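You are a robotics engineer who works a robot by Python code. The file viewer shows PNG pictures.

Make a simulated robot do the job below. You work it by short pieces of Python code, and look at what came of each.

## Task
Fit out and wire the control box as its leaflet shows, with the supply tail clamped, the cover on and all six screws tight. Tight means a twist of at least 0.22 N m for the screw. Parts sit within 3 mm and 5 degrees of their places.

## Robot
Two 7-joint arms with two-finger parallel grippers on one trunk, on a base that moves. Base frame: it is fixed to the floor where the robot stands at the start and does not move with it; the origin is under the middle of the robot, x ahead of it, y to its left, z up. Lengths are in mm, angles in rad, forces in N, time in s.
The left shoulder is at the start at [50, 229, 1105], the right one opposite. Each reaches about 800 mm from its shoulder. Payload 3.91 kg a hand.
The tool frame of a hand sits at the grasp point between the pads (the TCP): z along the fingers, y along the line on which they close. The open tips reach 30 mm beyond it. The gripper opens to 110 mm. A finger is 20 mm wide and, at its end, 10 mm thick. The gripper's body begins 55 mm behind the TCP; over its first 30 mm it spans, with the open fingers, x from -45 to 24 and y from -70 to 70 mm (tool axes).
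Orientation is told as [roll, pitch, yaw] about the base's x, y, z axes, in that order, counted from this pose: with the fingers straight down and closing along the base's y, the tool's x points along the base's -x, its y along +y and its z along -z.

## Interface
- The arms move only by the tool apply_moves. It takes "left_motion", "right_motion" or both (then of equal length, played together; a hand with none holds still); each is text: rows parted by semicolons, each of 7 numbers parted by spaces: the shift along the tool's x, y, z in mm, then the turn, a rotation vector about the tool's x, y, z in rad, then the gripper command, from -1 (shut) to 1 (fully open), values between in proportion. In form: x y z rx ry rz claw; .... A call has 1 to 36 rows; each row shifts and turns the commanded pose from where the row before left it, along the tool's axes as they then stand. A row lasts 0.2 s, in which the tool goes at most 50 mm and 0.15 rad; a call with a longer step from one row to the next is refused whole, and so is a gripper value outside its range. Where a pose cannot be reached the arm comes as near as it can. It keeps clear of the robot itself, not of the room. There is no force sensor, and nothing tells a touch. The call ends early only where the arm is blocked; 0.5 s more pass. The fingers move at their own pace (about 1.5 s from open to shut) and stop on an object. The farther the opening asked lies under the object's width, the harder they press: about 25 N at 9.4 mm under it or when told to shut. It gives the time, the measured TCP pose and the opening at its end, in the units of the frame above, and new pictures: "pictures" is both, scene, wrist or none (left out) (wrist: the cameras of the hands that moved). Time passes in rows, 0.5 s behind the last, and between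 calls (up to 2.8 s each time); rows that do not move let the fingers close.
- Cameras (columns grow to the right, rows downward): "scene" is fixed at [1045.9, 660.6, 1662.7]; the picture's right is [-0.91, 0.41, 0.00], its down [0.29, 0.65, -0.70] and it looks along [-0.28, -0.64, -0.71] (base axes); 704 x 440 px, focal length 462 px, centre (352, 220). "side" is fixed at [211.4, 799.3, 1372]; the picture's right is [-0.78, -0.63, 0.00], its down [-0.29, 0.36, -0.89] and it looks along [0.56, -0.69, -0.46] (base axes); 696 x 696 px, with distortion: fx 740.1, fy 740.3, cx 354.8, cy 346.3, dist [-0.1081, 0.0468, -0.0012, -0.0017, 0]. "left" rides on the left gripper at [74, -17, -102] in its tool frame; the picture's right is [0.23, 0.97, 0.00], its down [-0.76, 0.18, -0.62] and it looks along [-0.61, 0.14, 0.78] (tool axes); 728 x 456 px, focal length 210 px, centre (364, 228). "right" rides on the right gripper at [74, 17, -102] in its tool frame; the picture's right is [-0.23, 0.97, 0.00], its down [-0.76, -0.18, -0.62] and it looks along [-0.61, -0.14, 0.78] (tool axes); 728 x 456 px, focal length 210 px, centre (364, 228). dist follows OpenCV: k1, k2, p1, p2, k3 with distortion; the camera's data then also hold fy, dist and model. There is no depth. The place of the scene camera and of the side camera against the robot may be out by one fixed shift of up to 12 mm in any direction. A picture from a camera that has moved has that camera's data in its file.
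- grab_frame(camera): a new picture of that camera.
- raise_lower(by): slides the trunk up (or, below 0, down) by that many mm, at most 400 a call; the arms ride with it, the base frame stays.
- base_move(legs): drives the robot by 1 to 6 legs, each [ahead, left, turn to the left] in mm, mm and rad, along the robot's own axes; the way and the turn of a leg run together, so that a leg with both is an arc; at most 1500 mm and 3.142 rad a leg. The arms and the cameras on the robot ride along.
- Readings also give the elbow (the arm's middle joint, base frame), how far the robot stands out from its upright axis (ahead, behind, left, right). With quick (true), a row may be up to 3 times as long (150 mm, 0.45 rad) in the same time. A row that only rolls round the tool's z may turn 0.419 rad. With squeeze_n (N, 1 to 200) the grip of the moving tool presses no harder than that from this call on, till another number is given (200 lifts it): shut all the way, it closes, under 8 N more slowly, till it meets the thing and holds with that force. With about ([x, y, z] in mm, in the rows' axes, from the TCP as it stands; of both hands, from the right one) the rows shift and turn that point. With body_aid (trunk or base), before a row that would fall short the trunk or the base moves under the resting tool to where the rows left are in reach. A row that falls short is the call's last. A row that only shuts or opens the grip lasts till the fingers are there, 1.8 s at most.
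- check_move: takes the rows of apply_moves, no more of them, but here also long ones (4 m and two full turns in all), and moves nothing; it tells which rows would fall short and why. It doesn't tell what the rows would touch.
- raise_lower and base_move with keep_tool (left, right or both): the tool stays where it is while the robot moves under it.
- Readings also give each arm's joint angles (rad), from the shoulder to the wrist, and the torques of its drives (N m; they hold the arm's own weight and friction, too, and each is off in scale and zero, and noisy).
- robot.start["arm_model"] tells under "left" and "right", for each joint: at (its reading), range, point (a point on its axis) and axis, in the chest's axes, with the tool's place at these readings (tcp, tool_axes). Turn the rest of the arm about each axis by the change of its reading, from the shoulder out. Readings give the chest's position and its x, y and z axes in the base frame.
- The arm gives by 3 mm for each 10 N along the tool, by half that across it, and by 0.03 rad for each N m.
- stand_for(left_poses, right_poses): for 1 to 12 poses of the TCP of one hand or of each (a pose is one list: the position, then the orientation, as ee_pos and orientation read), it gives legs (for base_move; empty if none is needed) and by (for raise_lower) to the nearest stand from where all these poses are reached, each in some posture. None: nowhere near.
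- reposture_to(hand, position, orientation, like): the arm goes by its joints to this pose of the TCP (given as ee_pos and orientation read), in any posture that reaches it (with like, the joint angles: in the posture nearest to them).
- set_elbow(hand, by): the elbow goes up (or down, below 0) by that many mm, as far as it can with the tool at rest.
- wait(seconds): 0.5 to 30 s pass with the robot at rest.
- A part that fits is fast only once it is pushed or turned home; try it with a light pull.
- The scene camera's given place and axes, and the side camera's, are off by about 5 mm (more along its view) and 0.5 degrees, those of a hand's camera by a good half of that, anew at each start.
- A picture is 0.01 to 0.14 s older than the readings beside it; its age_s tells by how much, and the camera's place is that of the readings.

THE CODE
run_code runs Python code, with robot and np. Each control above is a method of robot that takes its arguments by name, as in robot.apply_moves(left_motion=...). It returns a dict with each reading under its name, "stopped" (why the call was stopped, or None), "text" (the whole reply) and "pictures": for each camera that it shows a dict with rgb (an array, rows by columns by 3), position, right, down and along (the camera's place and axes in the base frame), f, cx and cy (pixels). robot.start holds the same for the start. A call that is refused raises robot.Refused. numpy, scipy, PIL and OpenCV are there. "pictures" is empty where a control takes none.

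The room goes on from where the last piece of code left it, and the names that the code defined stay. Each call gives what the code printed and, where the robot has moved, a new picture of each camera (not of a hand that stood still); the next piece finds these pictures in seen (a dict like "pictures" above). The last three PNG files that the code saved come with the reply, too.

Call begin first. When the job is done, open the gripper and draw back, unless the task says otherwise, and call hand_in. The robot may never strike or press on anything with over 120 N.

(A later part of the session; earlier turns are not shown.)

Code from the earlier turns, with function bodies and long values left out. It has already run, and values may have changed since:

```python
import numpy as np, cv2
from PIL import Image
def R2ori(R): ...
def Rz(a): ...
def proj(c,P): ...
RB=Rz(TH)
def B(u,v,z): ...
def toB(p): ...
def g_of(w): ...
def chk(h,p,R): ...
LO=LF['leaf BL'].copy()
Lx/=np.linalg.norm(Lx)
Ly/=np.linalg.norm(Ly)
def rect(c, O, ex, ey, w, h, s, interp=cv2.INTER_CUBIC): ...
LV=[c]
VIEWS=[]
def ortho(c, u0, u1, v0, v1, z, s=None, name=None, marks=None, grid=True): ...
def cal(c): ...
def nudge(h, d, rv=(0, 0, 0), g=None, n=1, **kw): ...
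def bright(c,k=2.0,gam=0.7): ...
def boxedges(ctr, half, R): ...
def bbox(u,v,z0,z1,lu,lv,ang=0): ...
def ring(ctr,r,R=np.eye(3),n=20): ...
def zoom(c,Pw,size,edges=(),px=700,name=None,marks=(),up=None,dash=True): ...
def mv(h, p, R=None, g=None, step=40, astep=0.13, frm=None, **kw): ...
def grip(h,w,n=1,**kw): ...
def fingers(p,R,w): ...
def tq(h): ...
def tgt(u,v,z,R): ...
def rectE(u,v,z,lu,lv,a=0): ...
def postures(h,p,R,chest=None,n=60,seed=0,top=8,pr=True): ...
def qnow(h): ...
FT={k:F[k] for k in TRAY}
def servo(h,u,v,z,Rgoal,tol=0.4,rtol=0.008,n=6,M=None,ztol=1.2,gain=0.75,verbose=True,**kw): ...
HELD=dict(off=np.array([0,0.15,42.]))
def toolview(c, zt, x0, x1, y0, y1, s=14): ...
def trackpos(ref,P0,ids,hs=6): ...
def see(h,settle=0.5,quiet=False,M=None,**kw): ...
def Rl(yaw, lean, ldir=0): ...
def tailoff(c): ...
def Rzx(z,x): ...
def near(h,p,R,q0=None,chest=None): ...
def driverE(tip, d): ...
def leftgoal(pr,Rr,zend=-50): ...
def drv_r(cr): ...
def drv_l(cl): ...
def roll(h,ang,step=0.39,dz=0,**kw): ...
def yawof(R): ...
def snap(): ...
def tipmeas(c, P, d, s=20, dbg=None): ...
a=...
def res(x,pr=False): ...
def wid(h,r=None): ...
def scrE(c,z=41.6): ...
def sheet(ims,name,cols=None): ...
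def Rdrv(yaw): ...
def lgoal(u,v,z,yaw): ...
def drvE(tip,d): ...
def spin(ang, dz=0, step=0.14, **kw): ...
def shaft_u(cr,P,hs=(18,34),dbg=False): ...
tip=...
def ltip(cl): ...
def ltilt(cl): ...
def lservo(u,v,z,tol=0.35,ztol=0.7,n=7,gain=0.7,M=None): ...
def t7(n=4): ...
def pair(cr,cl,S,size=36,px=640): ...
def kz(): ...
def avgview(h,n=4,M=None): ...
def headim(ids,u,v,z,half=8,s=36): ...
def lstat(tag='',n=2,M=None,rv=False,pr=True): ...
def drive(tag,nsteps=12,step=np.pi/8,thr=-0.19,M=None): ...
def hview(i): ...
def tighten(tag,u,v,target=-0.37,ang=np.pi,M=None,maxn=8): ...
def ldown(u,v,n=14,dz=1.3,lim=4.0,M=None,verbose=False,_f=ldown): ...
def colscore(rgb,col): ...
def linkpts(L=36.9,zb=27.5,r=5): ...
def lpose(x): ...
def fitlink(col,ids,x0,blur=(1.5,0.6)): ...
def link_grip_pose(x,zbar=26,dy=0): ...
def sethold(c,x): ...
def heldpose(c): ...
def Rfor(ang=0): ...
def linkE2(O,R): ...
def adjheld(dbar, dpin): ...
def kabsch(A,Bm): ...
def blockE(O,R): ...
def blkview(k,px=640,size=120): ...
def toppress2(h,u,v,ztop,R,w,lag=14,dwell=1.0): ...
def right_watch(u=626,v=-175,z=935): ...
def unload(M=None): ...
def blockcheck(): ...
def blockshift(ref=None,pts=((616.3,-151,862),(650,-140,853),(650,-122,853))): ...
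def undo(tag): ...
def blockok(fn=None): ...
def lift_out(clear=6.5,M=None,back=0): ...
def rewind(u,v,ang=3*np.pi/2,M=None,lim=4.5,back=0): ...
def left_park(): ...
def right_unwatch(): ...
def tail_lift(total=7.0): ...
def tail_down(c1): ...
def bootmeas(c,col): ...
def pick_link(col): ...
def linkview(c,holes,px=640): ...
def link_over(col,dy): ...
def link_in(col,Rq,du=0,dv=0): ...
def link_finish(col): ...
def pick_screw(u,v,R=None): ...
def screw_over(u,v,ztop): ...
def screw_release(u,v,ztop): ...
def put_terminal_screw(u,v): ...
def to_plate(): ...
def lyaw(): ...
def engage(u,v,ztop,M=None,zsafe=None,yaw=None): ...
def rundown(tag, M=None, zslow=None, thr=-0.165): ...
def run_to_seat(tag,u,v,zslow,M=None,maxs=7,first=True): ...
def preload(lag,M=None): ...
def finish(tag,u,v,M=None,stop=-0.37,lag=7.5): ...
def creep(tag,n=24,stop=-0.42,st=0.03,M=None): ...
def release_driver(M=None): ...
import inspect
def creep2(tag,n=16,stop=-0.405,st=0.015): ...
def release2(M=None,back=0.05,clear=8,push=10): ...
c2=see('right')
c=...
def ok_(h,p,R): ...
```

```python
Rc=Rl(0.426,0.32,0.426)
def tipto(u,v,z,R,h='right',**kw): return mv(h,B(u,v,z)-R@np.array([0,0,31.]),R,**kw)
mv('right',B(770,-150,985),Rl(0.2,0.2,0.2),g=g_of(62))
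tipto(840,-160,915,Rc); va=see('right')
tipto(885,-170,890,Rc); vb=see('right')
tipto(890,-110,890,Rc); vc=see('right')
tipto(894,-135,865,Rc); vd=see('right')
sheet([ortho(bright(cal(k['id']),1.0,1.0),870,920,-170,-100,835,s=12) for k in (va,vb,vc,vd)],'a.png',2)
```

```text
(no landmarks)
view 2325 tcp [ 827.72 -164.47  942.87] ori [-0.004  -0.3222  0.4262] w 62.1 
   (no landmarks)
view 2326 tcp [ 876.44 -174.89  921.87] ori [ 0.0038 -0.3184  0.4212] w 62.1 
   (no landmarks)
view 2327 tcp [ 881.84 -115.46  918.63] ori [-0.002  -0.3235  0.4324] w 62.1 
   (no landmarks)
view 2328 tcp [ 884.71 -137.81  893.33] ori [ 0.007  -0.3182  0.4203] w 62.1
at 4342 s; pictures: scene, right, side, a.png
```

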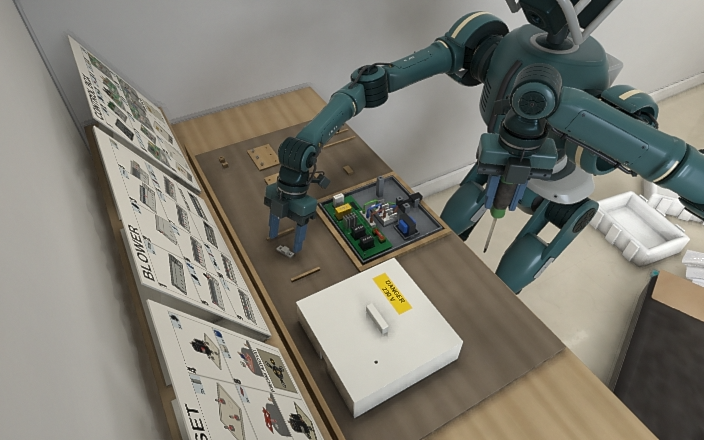

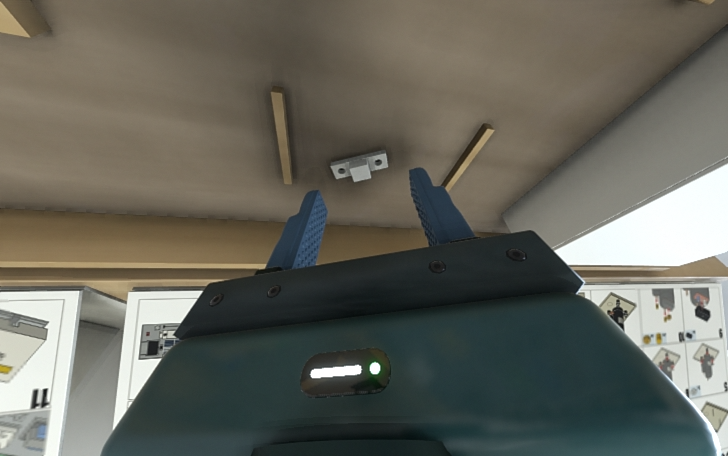

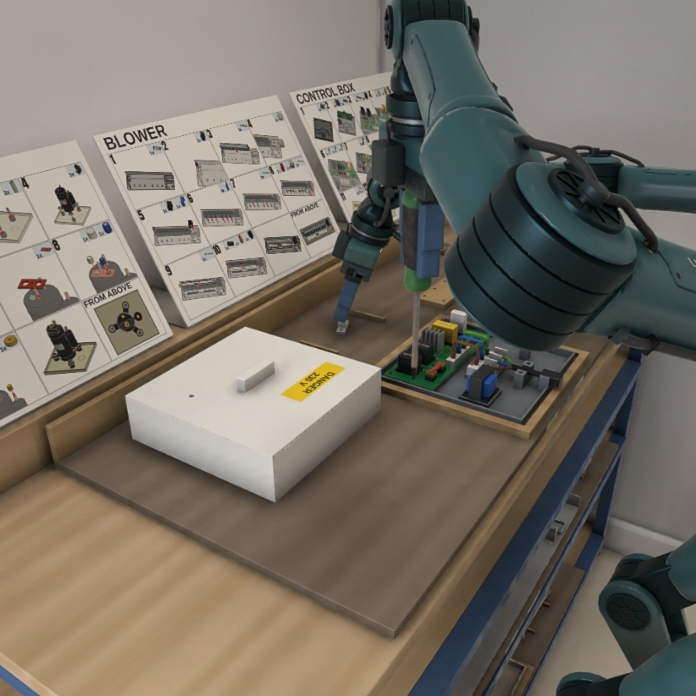

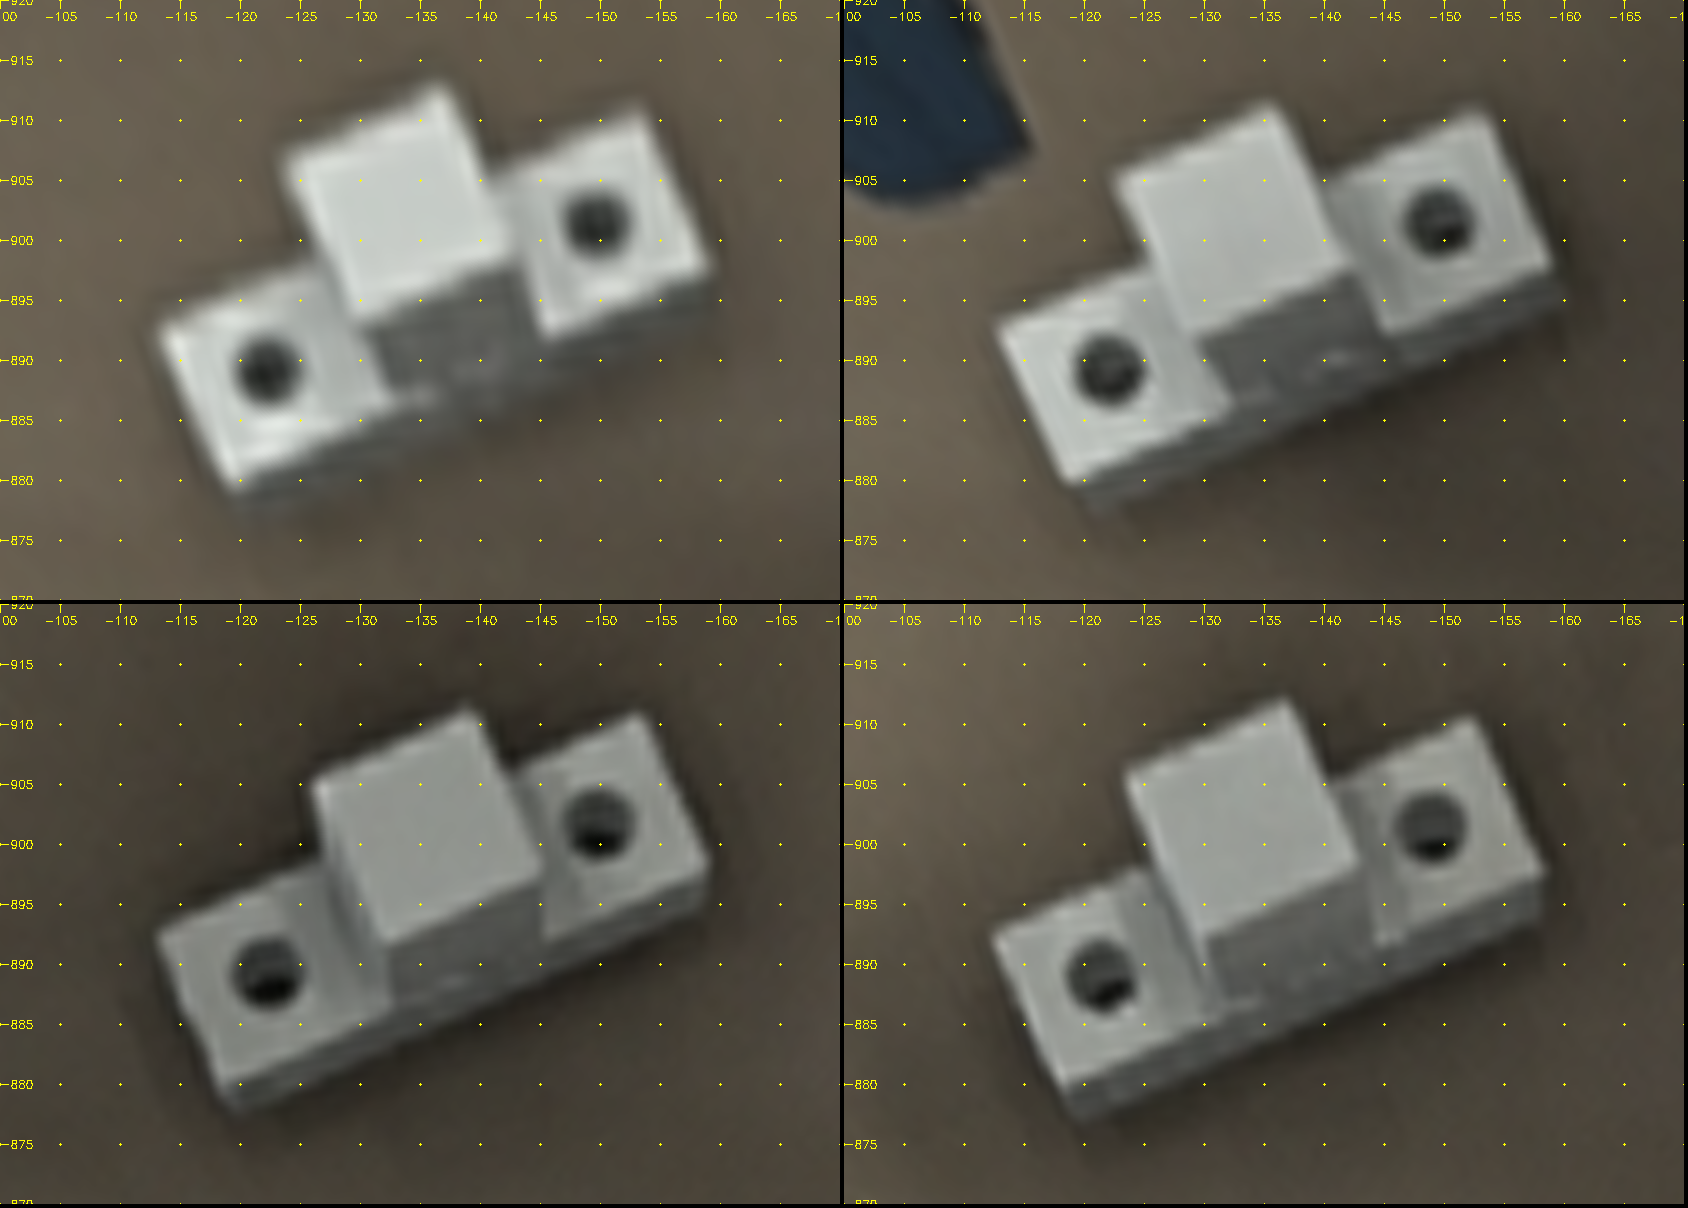

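```python
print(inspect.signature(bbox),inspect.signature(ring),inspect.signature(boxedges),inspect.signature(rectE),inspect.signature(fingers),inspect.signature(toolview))
def strapE(P,Rm):
    # P: centre of the underside (base frame), Rm: part axes (x width, y length, z up)
    def seg(a,b,n=12): return np.array([P+Rm@(np.array(a,float)*(1-t)+np.array(b,float)*t) for t in np.linspace(0,1,n)])
    E=[]
    for z,hy in ((0,22),(4,22),(12,7)):
        q=[(-7,-hy,z),(7,-hy,z),(7,hy,z),(-7,hy,z)]
        for i in range(4): E.append(seg(q[i],q[(i+1)%4],25))
    for sx in (-7,7):
        for sy in (-1,1):
            E.append(seg((sx,22*sy,0),(sx,22*sy,4),4)); E.append(seg((sx,7*sy,4),(sx,7*sy,12),7))
    for sy in (-15,15):
        E.append(np.array([P+Rm@np.array([3*np.cos(a),sy+3*np.sin(a),4]) for a in np.linspace(0,2*np.pi,24)]))
    return E
def dots(c,Pw,size,pts,px=800,up=None):
    return zoom(c,Pw,size,[[(a,b) for e in pts for a,b in zip(e[:-1],e[1:])]],px,up=up)
e=ring(B(895,-135,835),3); print(type(e),len(e),np.array(e[0]).shape if len(e) else None)
PS=B(895.3,-135.3,831); RS=RB@Rz(0.416)
Rc=Rl(0.416,0.32,0.416)
tipto(895.3,-135.3,852,Rc,g=g_of(27)); ve=see('right',M={})
def strapEd(P,Rm): return [(a,b) for e in strapE(P,Rm) for a,b in [(e[0],e[-1])] if len(e)!=24]+[(a,b) for e in strapE(P,Rm) if len(e)==24 for a,b in zip(e[:-1],e[1:])]
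sheet([zoom(cal(k['id']),PS+[0,0,6],60,[strapEd(PS,RS)],800) for k in (vd,ve)],'a.png',2)
```

```text
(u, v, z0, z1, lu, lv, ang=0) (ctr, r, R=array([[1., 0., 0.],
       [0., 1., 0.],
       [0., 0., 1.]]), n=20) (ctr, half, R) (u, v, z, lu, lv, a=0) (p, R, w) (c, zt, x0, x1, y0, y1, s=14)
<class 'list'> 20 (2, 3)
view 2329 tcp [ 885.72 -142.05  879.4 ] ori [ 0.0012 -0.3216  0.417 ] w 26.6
at 4344 s; pictures: scene, right, side, a.png
```

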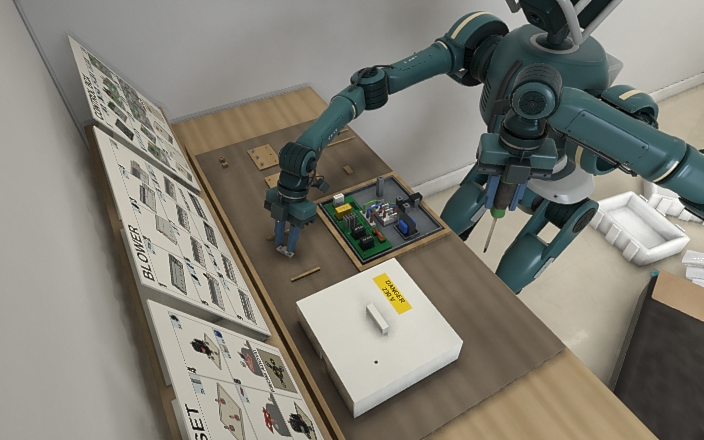

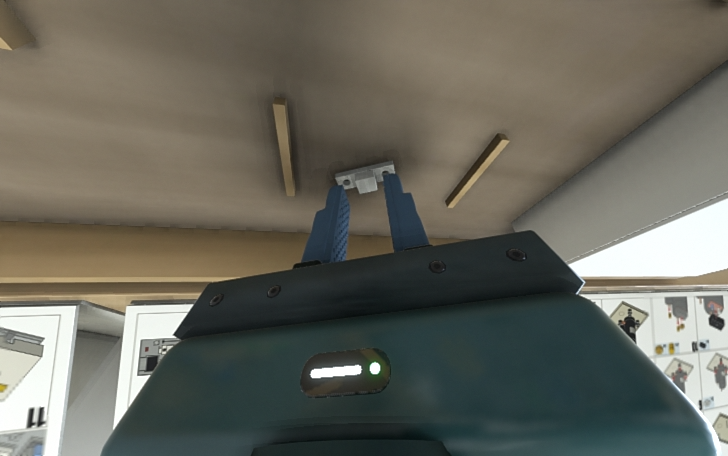

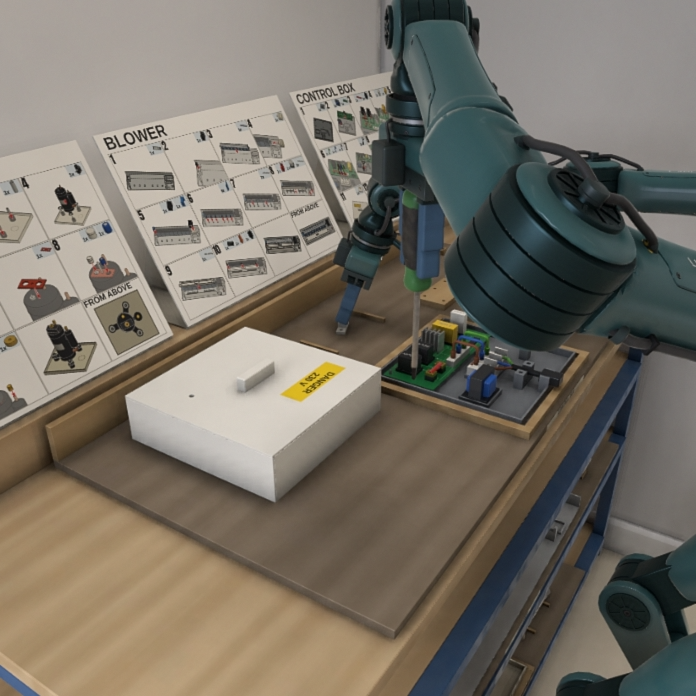

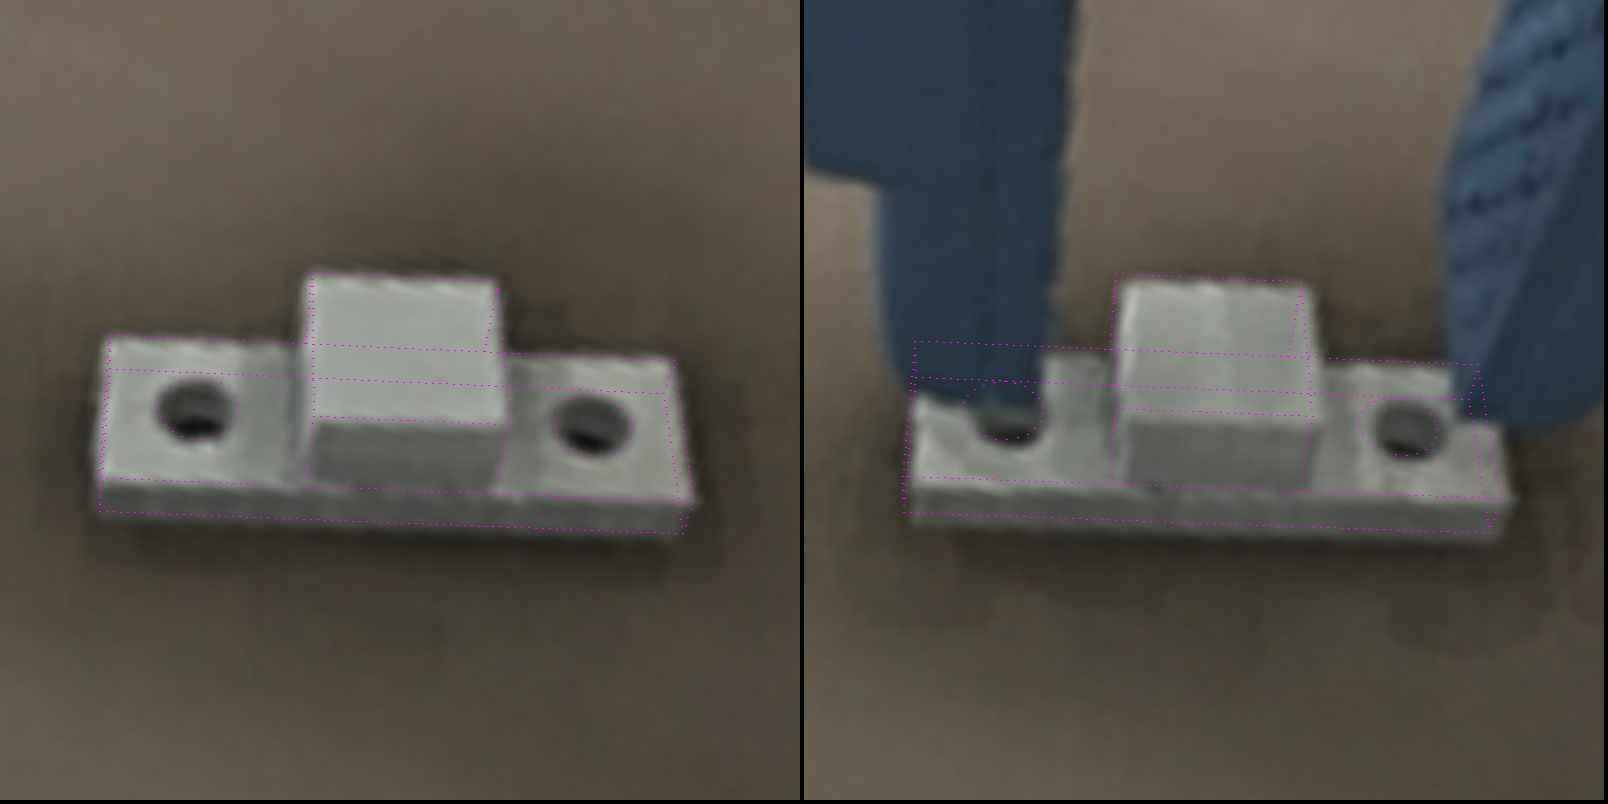

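```python
def strap_rel(c):
    t=trackpos(vd['id'],(895.3-7*np.cos(.416),-135.3-7*np.sin(.416),843),[c['id']],hs=5)
    a=np.array(t[0][1])+7*np.array([np.cos(.416),np.sin(.416)])
    tip=toB(c['tcp']+c['R']@[0,0,31.]); return a,tip
for zt in (846,841,838.2,838.2,838.2):
    c=see('right',M={},quiet=True); a,tip=strap_rel(c)
    e=np.array([*(a-tip[:2]),zt-tip[2]]); print(a.round(2),tip.round(2),e.round(2))
    if zt==838.2 and np.hypot(*e[:2])<0.5 and abs(e[2])<0.5: break
    nudge('right',e*np.array([0.8,0.8,0.9]),n=2)
c=see('right',M={}); a,tip=strap_rel(c); print(a.round(2),tip.round(2))
sheet([zoom(cal(c['id']),PS+[0,0,6],60,[strapEd(B(*a,831),RS)],800)],'a.png',1)
```

```text
Traceback (most recent call last):
  File "code296", line 6, in <module>
    c=see('right',M={},quiet=True); a,tip=strap_rel(c)
                                          ~~~~~~~~~^^^
  File "code296", line 3, in strap_rel
    a=np.array(t[0][1])+7*np.array([np.cos(.416),np.sin(.416)])
               ~^^^
IndexError: list index out of range
at 4344 s; pictures: scene, side
```

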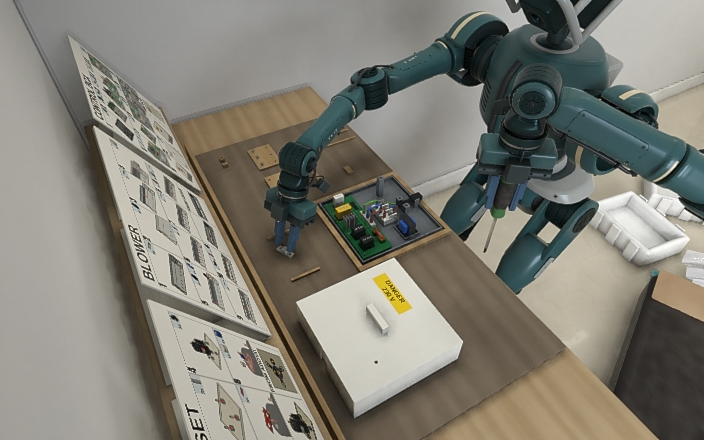

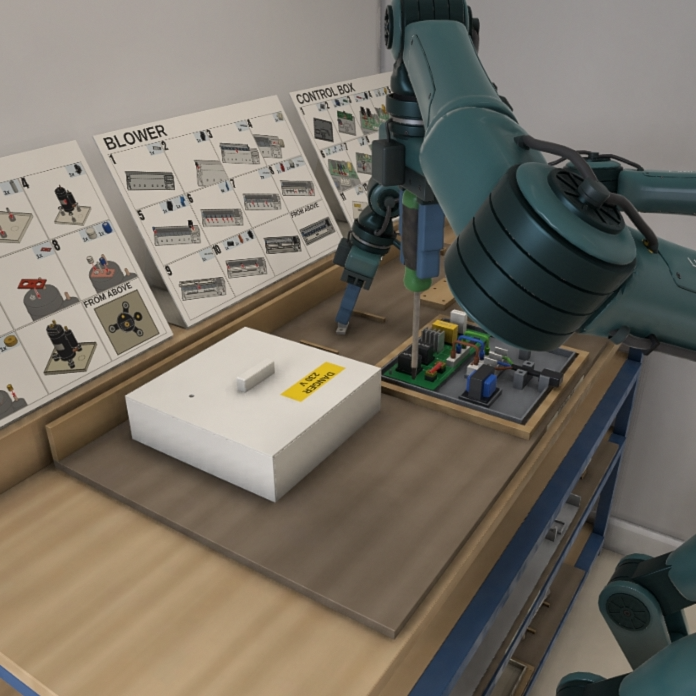

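```python
from scipy import ndimage, optimize
def edgescore_fn(c,sig=0.7):
    g=c['rgb'].astype(np.float32).mean(2); g=np.log(g+12)
    gx=ndimage.gaussian_filter(g,sig,order=(0,1)); gy=ndimage.gaussian_filter(g,sig,order=(1,0))
    gx=ndimage.spline_filter(gx,3); gy=ndimage.spline_filter(gy,3)
    def sc(segs):
        A=np.array([s[0] for s in segs]); Bq=np.array([s[1] for s in segs]); L=np.linalg.norm(Bq-A,axis=1)
        tot=0;w=0
        for a,b,l in zip(A,Bq,L):
            n=max(2,int(l*1.5)); t=(np.arange(n)+.5)/n; P=a+(b-a)*t[:,None]
            uv=proj(c,P); d=proj(c,b[None])[0]-proj(c,a[None])[0]; d/=np.linalg.norm(d)+1e-9
            v=ndimage.map_coordinates(gx,[uv[:,1],uv[:,0]],order=3,prefilter=False)*-d[1]+ndimage.map_coordinates(gy,[uv[:,1],uv[:,0]],order=3,prefilter=False)*d[0]
            tot+=np.sqrt(abs(v.mean())+1e-4)*l; w+=l
        return tot/w
    return sc
def strap_segs(P,Rm,full=False):
    S=[((-7,-6,12),(-7,6,12)),((7,-6,12),(7,6,12)),((-7,-21,4),(-7,-8,4)),((-7,8,4),(-7,21,4)),((-7,-22,0.5),(-7,-22,3.5)),((-7,22,0.5),(-7,22,3.5)),
       ((-7,-7,4.5),(-7,-7,11.5)),((-7,7,4.5),(-7,7,11.5)),((-6,-22,4),(0,-22,4)),((-6,22,4),(0,22,4))]
    if full:
        S+=[((-6,-7,12),(6,-7,12)),((-6,7,12),(6,7,12)),((0,-22,4),(6,-22,4)),((0,22,4),(6,22,4)),((7,-21,4),(7,-12,4)),((7,12,4),(7,21,4))]
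        for sy in (-15,15):
            a=np.linspace(0,2*np.pi,9); q=[(3.05*np.cos(t),sy+3.05*np.sin(t),4) for t in a]; S+=list(zip(q[:-1],q[1:]))
    return [(P+Rm@np.array(a,float),P+Rm@np.array(b,float)) for a,b in S]
def fit_strap(c,u,v,z,ang,full=False,rng=2.0):
    sc=edgescore_fn(c)
    f=lambda x:-sc(strap_segs(B(u+x[0],v+x[1],z),RB@Rz(ang+x[2]*0.05),full))
    g=[(f([a,b,0]),a,b) for a in np.arange(-rng,rng+.1,0.5) for b in np.arange(-rng,rng+.1,0.5)]; _,a,b=min(g)
    r=optimize.minimize(f,[a,b,0],method='Nelder-Mead',options=dict(xatol=0.02,fatol=1e-5,initial_simplex=np.array([a,b,0])+np.vstack([np.zeros(3),np.eye(3)*0.3])))
    return np.array([u+r.x[0],v+r.x[1],ang+r.x[2]*0.05]),-r.fun
for k in (va,vb,vc,vd): print(fit_strap(cal(k['id']),895.3,-135.3,831,0.416,True),fit_strap(cal(k['id']),895.3,-135.3,831,0.416))
print(fit_strap(cal(ve['id']),895.3,-135.3,831,0.416))
```

```text
(array([ 894.44543156, -136.81141854,    0.4242883 ]), 0.5797703398238606) (array([ 894.36124903, -136.84794201,    0.42705291]), 0.5656064235640134)
(array([ 894.8057704 , -136.56256661,    0.42540647]), 0.5651742594349477) (array([ 894.77858999, -136.69575703,    0.426328  ]), 0.5387705084379252)
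(array([ 894.91495792, -136.42318509,    0.42309425]), 0.5610031836777836) (array([ 894.78264622, -136.38816256,    0.42405124]), 0.5131496531144417)
(array([ 894.61324301, -135.66400905,    0.42521686]), 0.5480494295693628) (array([ 894.55415448, -135.75129688,    0.42627822]), 0.4960701029868641)
(array([ 894.43117024, -136.78783249,    0.43173803]), 0.459239314371915)
at 4344 s; pictures: none, as the robot has not moved
```

```python
def strap_rel(c):
    a,s=fit_strap(cal(c['id']),894.6,-136.3,831,0.425)
    tip=toB(c['tcp']+c['R']@[0,0,31.]); return a,tip
for zt in (846,841,838.2,838.2,838.2):
    c=see('right',M={},quiet=True); a,tip=strap_rel(c)
    e=np.array([*(a[:2]-tip[:2]),zt-tip[2]]); print(a.round(3),tip.round(2),e.round(2))
    if zt==838.2 and np.hypot(*e[:2])<0.5 and abs(e[2])<0.5: break
    nudge('right',e*np.array([0.8,0.8,0.9]),n=2)
c=see('right',M={}); a,tip=strap_rel(c); print(a.round(3),tip.round(2)); cpre=c; apre=a
sheet([zoom(cal(c['id']),PS+[0,0,6],60,[strapEd(B(*a[:2],831),RB@Rz(a[2]))],800)],'a.png',1)
```

```text
[ 894.459 -136.811    0.432] [ 894.68 -137.84  850.1 ] [-0.22  1.02 -4.1 ]
[ 895.621 -137.329    0.422] [ 895.68 -137.53  847.86] [-0.06  0.2  -6.86]
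[ 895.343 -136.959    0.414] [ 895.65 -137.63  840.92] [-0.31  0.67 -2.72]
[ 893.46  -138.222    0.444] [ 894.12 -137.52  837.51] [-0.66 -0.7   0.69]
[ 893.323 -135.979    0.41 ] [ 894.01 -137.75  839.14] [-0.68  1.77 -0.94]
view 2336 tcp [ 885.31 -140.76  867.03] ori [ 0.001  -0.3212  0.4161] w 26.6 
[ 894.332 -138.357    0.427] [ 894.24 -136.78  837.61]
at 4351 s; pictures: scene, right, side, a.png
```

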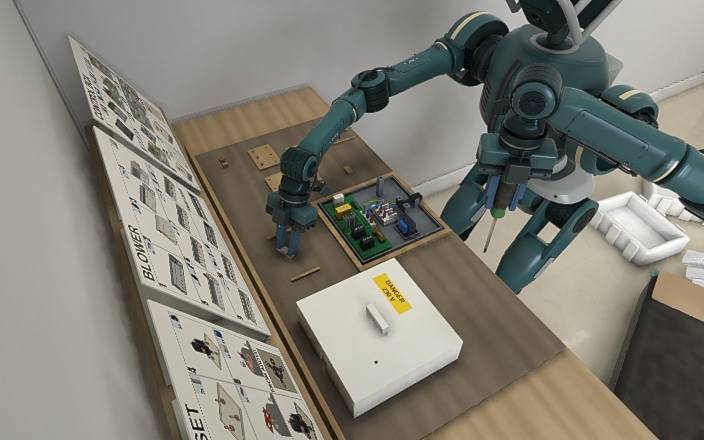

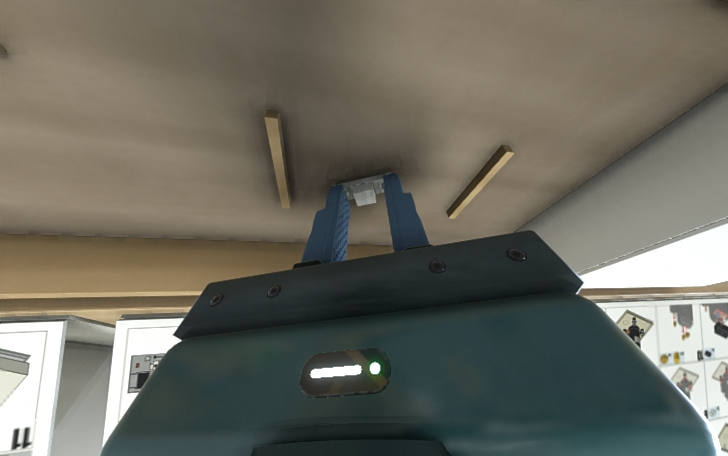

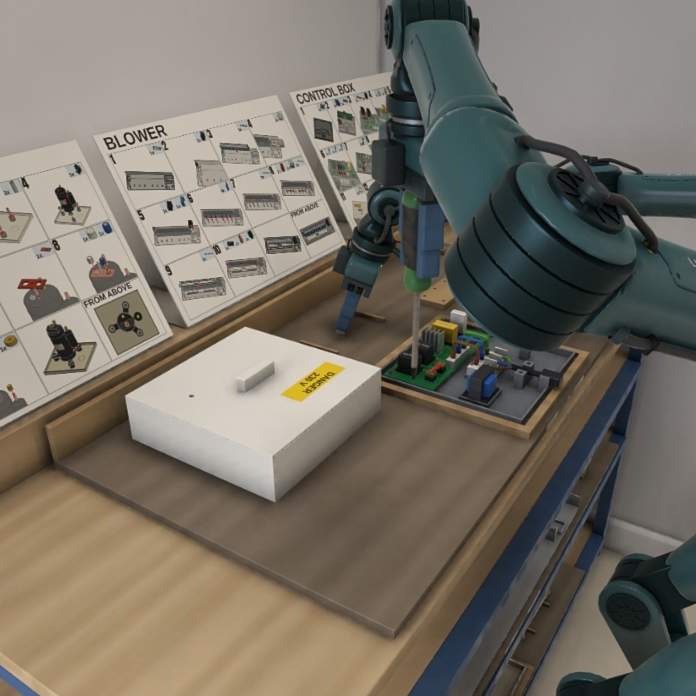

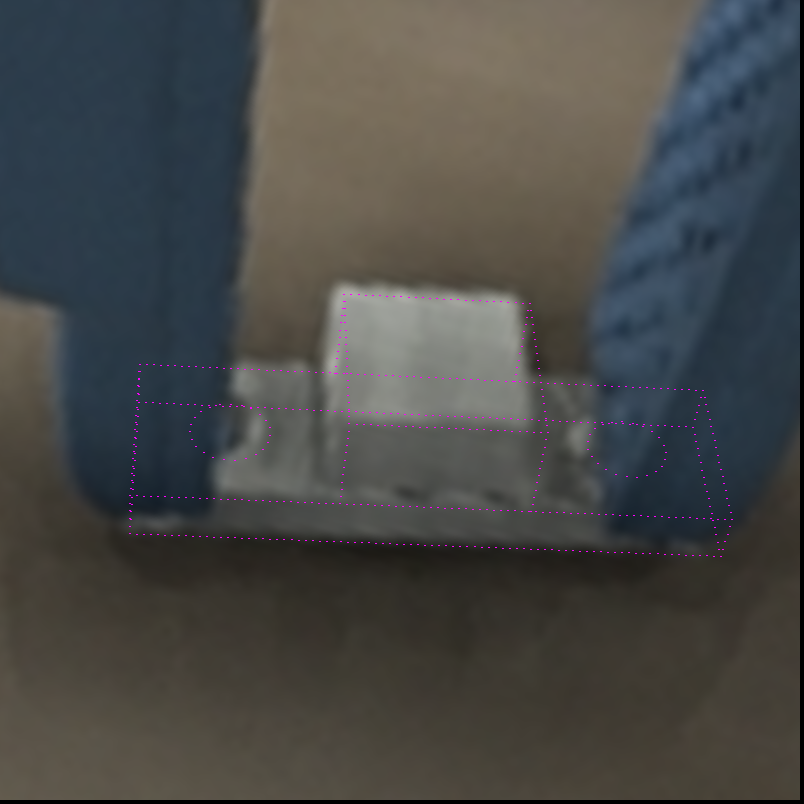

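```python
grip('right',0,squeeze_n=15); cg=see('right',M={})
nudge('right',(0,0,6),n=3); nudge('right',(0,0,25),n=3); ch=see('right',M={})
def strap_segs2(P,Rm):
    S=[((-7,-5.5,12),(-7,5.5,12)),((7,-5,12),(7,5,12)),((-7,-21.5,4),(-7,-18.5,4)),((-7,19.5,4),(-7,21.5,4)),((-7,-22,0.5),(-7,-22,3.5)),((-7,22,0.5),(-7,22,3.5)),
       ((-6.5,-22,4),(-2,-22,4)),((-6.5,22,4),(-2,22,4)),((-7,-21,0),(-7,21,0))]
    return [(P+Rm@np.array(a,float),P+Rm@np.array(b,float)) for a,b in S]
k=cal(cg['id']); print('fk-based tip',toB(k['tcp']+k['R']@[0,0,31.]))
Pg=B(895.2,-136.6,831); Rg=RB@Rz(0.416)
HELD.clear(); HELD.update(off=k['R'].T@(Pg-k['tcp']),Rp=k['R'].T@Rg,size=(14,44,4)); HELD['off'][1]=0.1
print(HELD['off'])
sheet([zoom(bright(cal(q['id']),1.3,0.9),heldpose(cal(q['id']))[0]+[0,0,6],56,[strapEd(*heldpose(cal(q['id'])))],900) for q in (cg,ch)],'a.png',2)
```

```text
view 2337 tcp [ 885.45 -140.88  867.03] ori [ 0.0009 -0.3212  0.416 ] w 13.3 
view 2338 tcp [ 884.8  -140.73  898.18] ori [ 0.0005 -0.3211  0.4172] w 13.3 
fk-based tip [ 894.38626343 -136.90428368  837.6145728 ]
[ 1.26500736  0.1        37.55010658]
at 4355 s; pictures: scene, right, side, a.png
```

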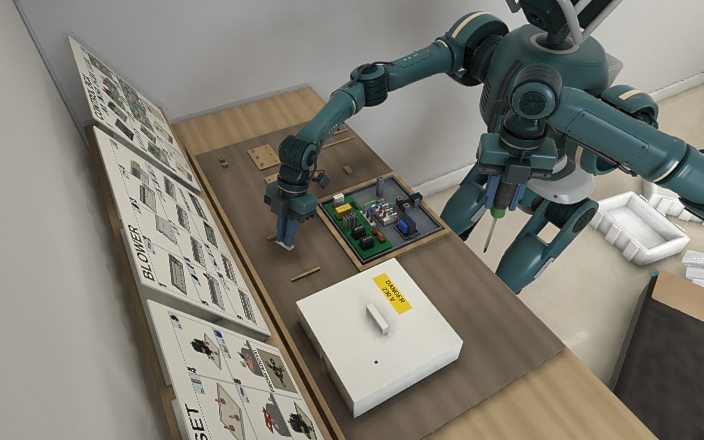

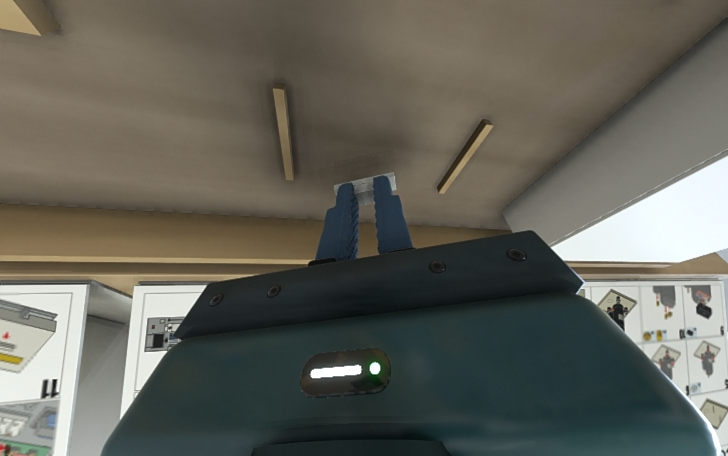

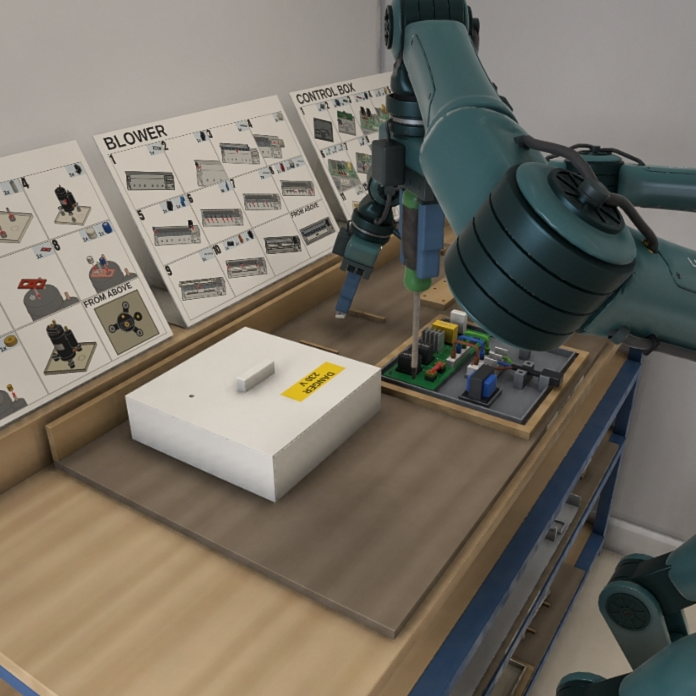

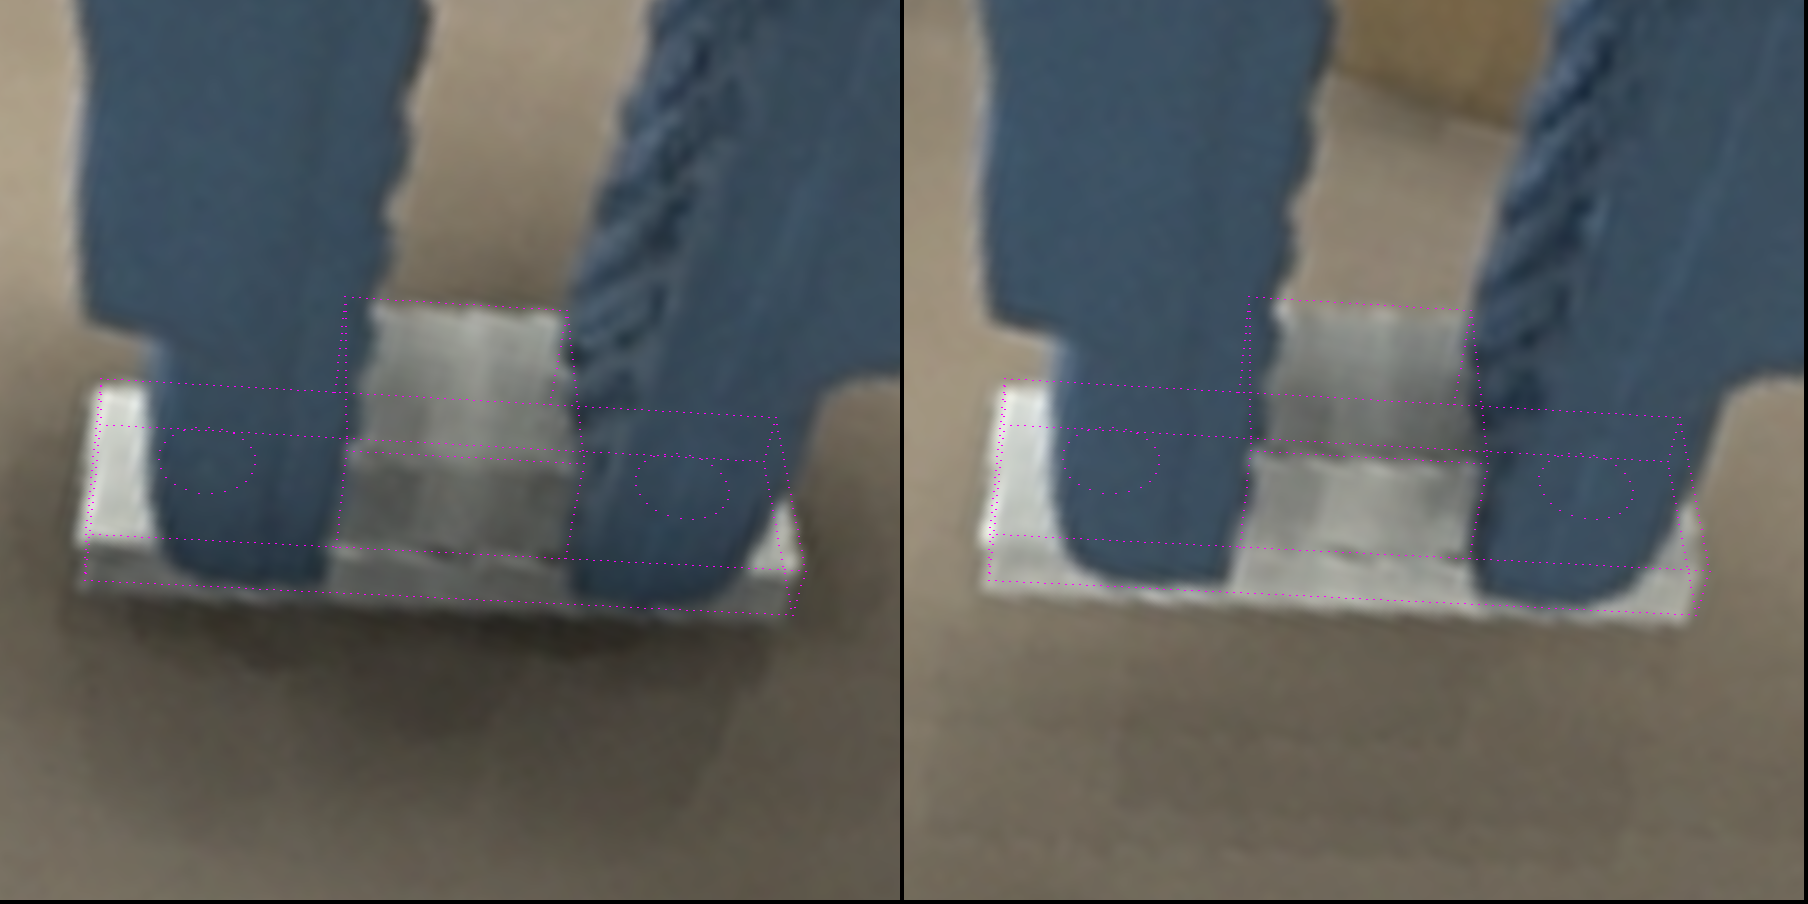

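```python
HELD['off']+=HELD['Rp']@np.array([-0.55,0.35,0])
Rq=Rfor(0); print(R2ori(RB.T@Rq).round(3))
mv('right',tgt(850,-135,935,Rc),Rc)
mv('right',tgt(700,-125,945,Rq),Rq)
print(ok_('right',tgt(577.8,-121.9,859,Rq),Rq))
mv('right',tgt(577.8,-121.9,905,Rq),Rq); c0=see('right')
c=servo('right',577.8,-121.9,873,Rq,tol=0.5)
for n in ('clL','clR'): print(n,toB(FT[n]['P']).round(2))
print(list(c0.get('lm',{})) ,list(c.get('lm',{})))
sheet([zoom(bright(cal(q['id']),1.3,0.9),B(577.8,-121.9,864),76,[strapEd(*heldpose(cal(q['id']))),ring(B(577.8,-106.9,859),2.6)+ring(B(577.8,-136.9,859),2.6)],900) for q in (c0,c)],'a.png',2)
```

```text
[ 0.001 -0.321  0.   ]
every row is in reach
view 2339 tcp [ 568.79 -121.89  941.05] ori [ 0.0056 -0.3194  0.0018] w 13.3 lm 6/7 med 0.24 dev [0.24 1.11 0.71]
  servo it 5 err [-0.54  0.09 -0.41] [ 0.0032 -0.0004  0.004 ] lm 4/5 med 0.17 dev [-0.82  0.69  0.5 ]
clL [ 577.82 -106.86  858.95]
clR [ 577.83 -136.9   858.96]
[] []
at 4368 s; pictures: scene, right, side, a.png
```

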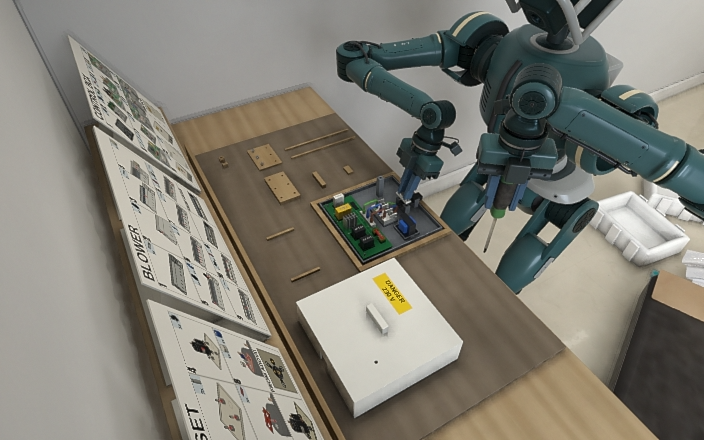

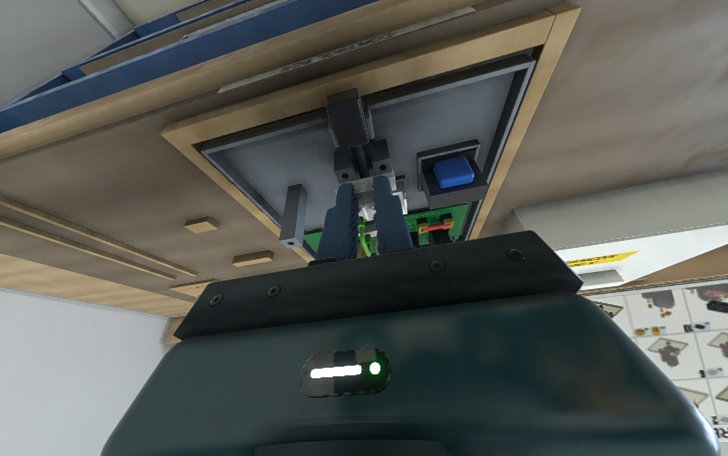

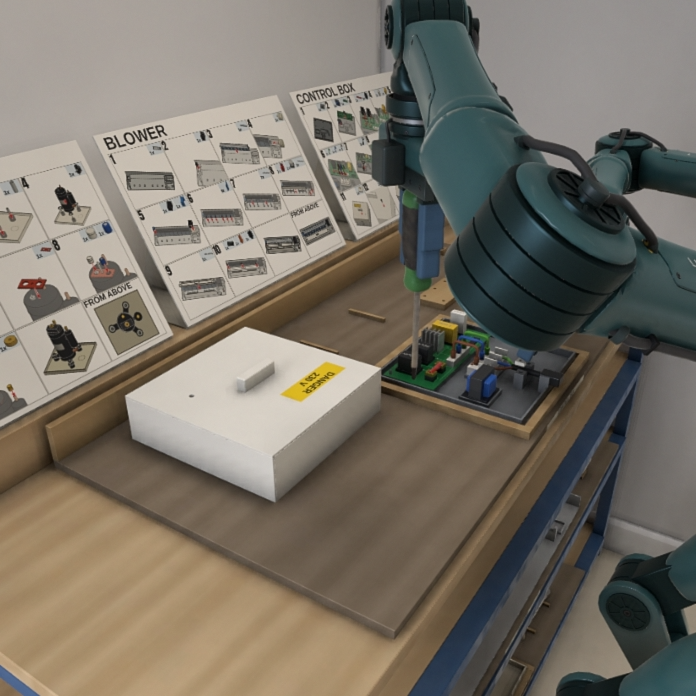

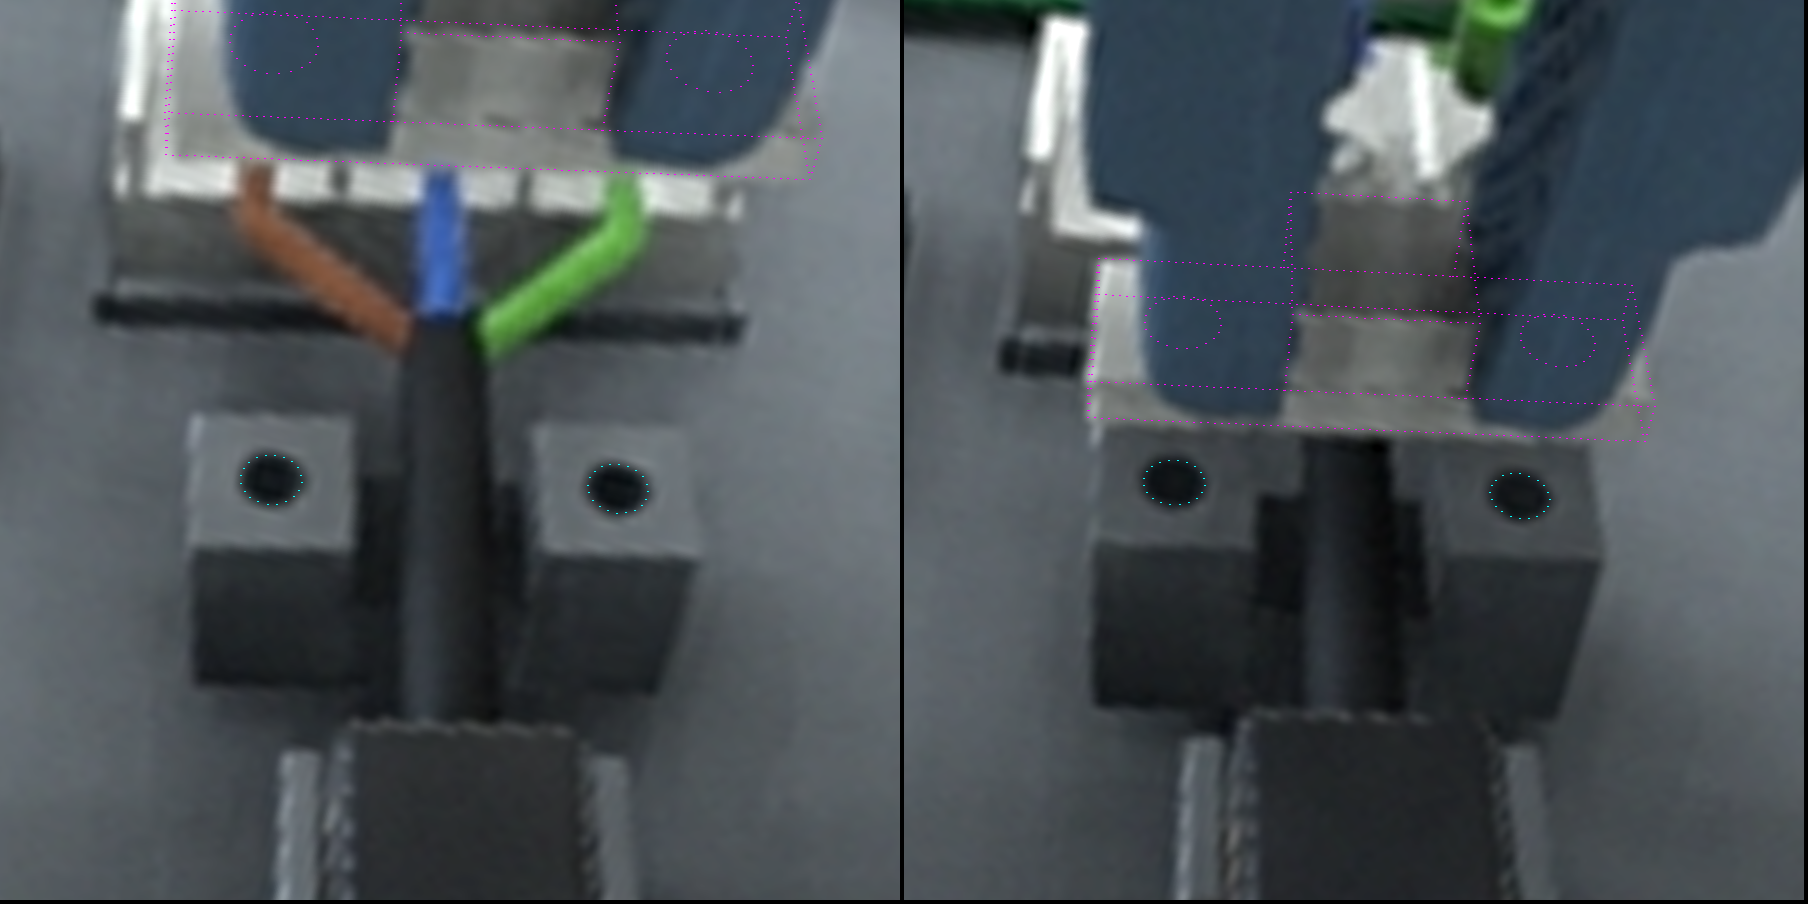

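```python
print(c0['id'],c['id'],list(VIEWS[c['id']]['lm']),list(VIEWS[c0['id']]['lm']))
for n,m in FT.items(): print(n,toB(m['P']).round(1),m['ref'],{k:v for k,v in m.items() if k not in('P','ref','uv','obs','hs')},end='; ')
sheet([ortho(bright(cal(q['id']),1.4,0.8),515,640,-245,0,847,s=7) for q in (c0,c)],'a.png',1)
```

```text
2339 2346 ['clL', 'f_cl1', 'f_cl2', 'fc_r'] ['clL', 'clR', 'f_cl1', 'fc_r', 'bl', 'br']
post [ 603.1 -191.9  895.5] 12 {}; clL [ 577.8 -106.9  858.9] 12 {'dead': False}; clR [ 577.8 -136.9  859. ] 12 {}; tr15_4 [ 651.4 -151.9  840.8] 15 {'dead': True}; tr15_6 [616.3 -91.6 841.1] 15 {'dead': True}; tr15_7 [650.7 -91.5 841. ] 15 {'dead': True}; tr15_8 [ 550.1 -133.9  859.4] 15 {'dead': True}; tr15_10 [ 616.6 -152.3  841.2] 15 {'dead': True}; p_h1 [ 680.7 -103.9  852.7] 97 {'dead': True}; p_h2 [ 680.6 -121.9  852.8] 97 {'dead': True}; p_h3 [ 680.6 -139.9  852.8] 97 {'dead': True}; p_d1 [ 698.2 -160.3  843.1] 97 {}; p_d2 [ 706.7 -106.2  843.1] 97 {}; p_d3 [ 741.9 -182.4  843.1] 97 {}; p_d4 [700.5 -77.5 843.2] 97 {}; p_d5 [ 719.4 -143.2  843.1] 97 {}; p_d6 [685.8 -55.9 843.1] 97 {'dead': True}; p_d7 [717.7 -92.7 843.2] 97 {'dead': True}; p_e1 [ 694.9 -171.1  843.1] 97 {}; p_e2 [ 676.9 -185.6  843.3] 97 {}; p_e3 [675.2 -51.5 843.1] 97 {}; p_d8 [ 741.9 -149.9  843.1] 97 {'dead': True}; p_d9 [ 741.5 -107.   843.5] 97 {'dead': True}; p_ic1 [ 683.7 -196.7  844.1] 97 {}; p_e4 [ 694.7 -199.2  843.3] 97 {}; p_d10 [722.7 -74.6 843.4] 97 {'dead': True}; f_s1 [740.4 -41.4 844.4] 127 {}; f_s2 [709.2 -41.3 844.8] 127 {}; f_s3 [739.7 -63.3 847. ] 127 {}; f_cl1 [692.6 -41.3 855.6] 127 {}; f_cl2 [680.9 -41.  855.6] 127 {}; f_pin [742.2 -30.  846. ] 127 {}; f_bc [670.8 -21.8 841.1] 127 {}; f_d11 [708.6 -64.9 843.2] 127 {}; r_c1 [ 750.9 -221.2  843.1] 529 {}; r_c2 [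 671.3 -221.8  843.1] 529 {}; r_pin [ 742.3 -214.1  848.6] 529 {}; r_tc [ 757.  -230.9  846. ] 529 {}; fan [ 724.8 -164.   871.1] 557 {}; rel1 [724.5 -89.5 868.2] 558 {}; rel2 [724.3 -52.3 868.5] 558 {}; s1 [ 625.9 -103.7  852.8] 591 {'dead': True}; s2 [ 625.8 -121.8  853. ] 591 {'dead': True}; s3 [ 625.8 -139.8  852.9] 591 {'dead': True}; k1 [ 643.9 -103.7  852.9] 591 {'dead': True}; k2 [ 643.9 -121.8  852.9] 591 {'dead': True}; k3 [ 643.9 -139.8  853. ] 591 {'dead': True}; fc_l [538.5 -12.9 846.1] 709 {}; fc_r [ 538.4 -230.4  846.7] 709 {}; ts_1 [592.1 -76.7 843.9] 709 {'dead': True}; ts_2 [633.3 -76.2 842.5] 709 {}; bl [ 571.7 -100.4  858.9] 709 {'dead': False}; br [ 571.7 -143.6  859. ] 709 {}; tm_l [616.3 -92.8 861.9] 709 {'dead': False}; tm_r [ 616.3 -151.   862.2] 709 {'dead': False};
at 4368 s; pictures: a.png
```

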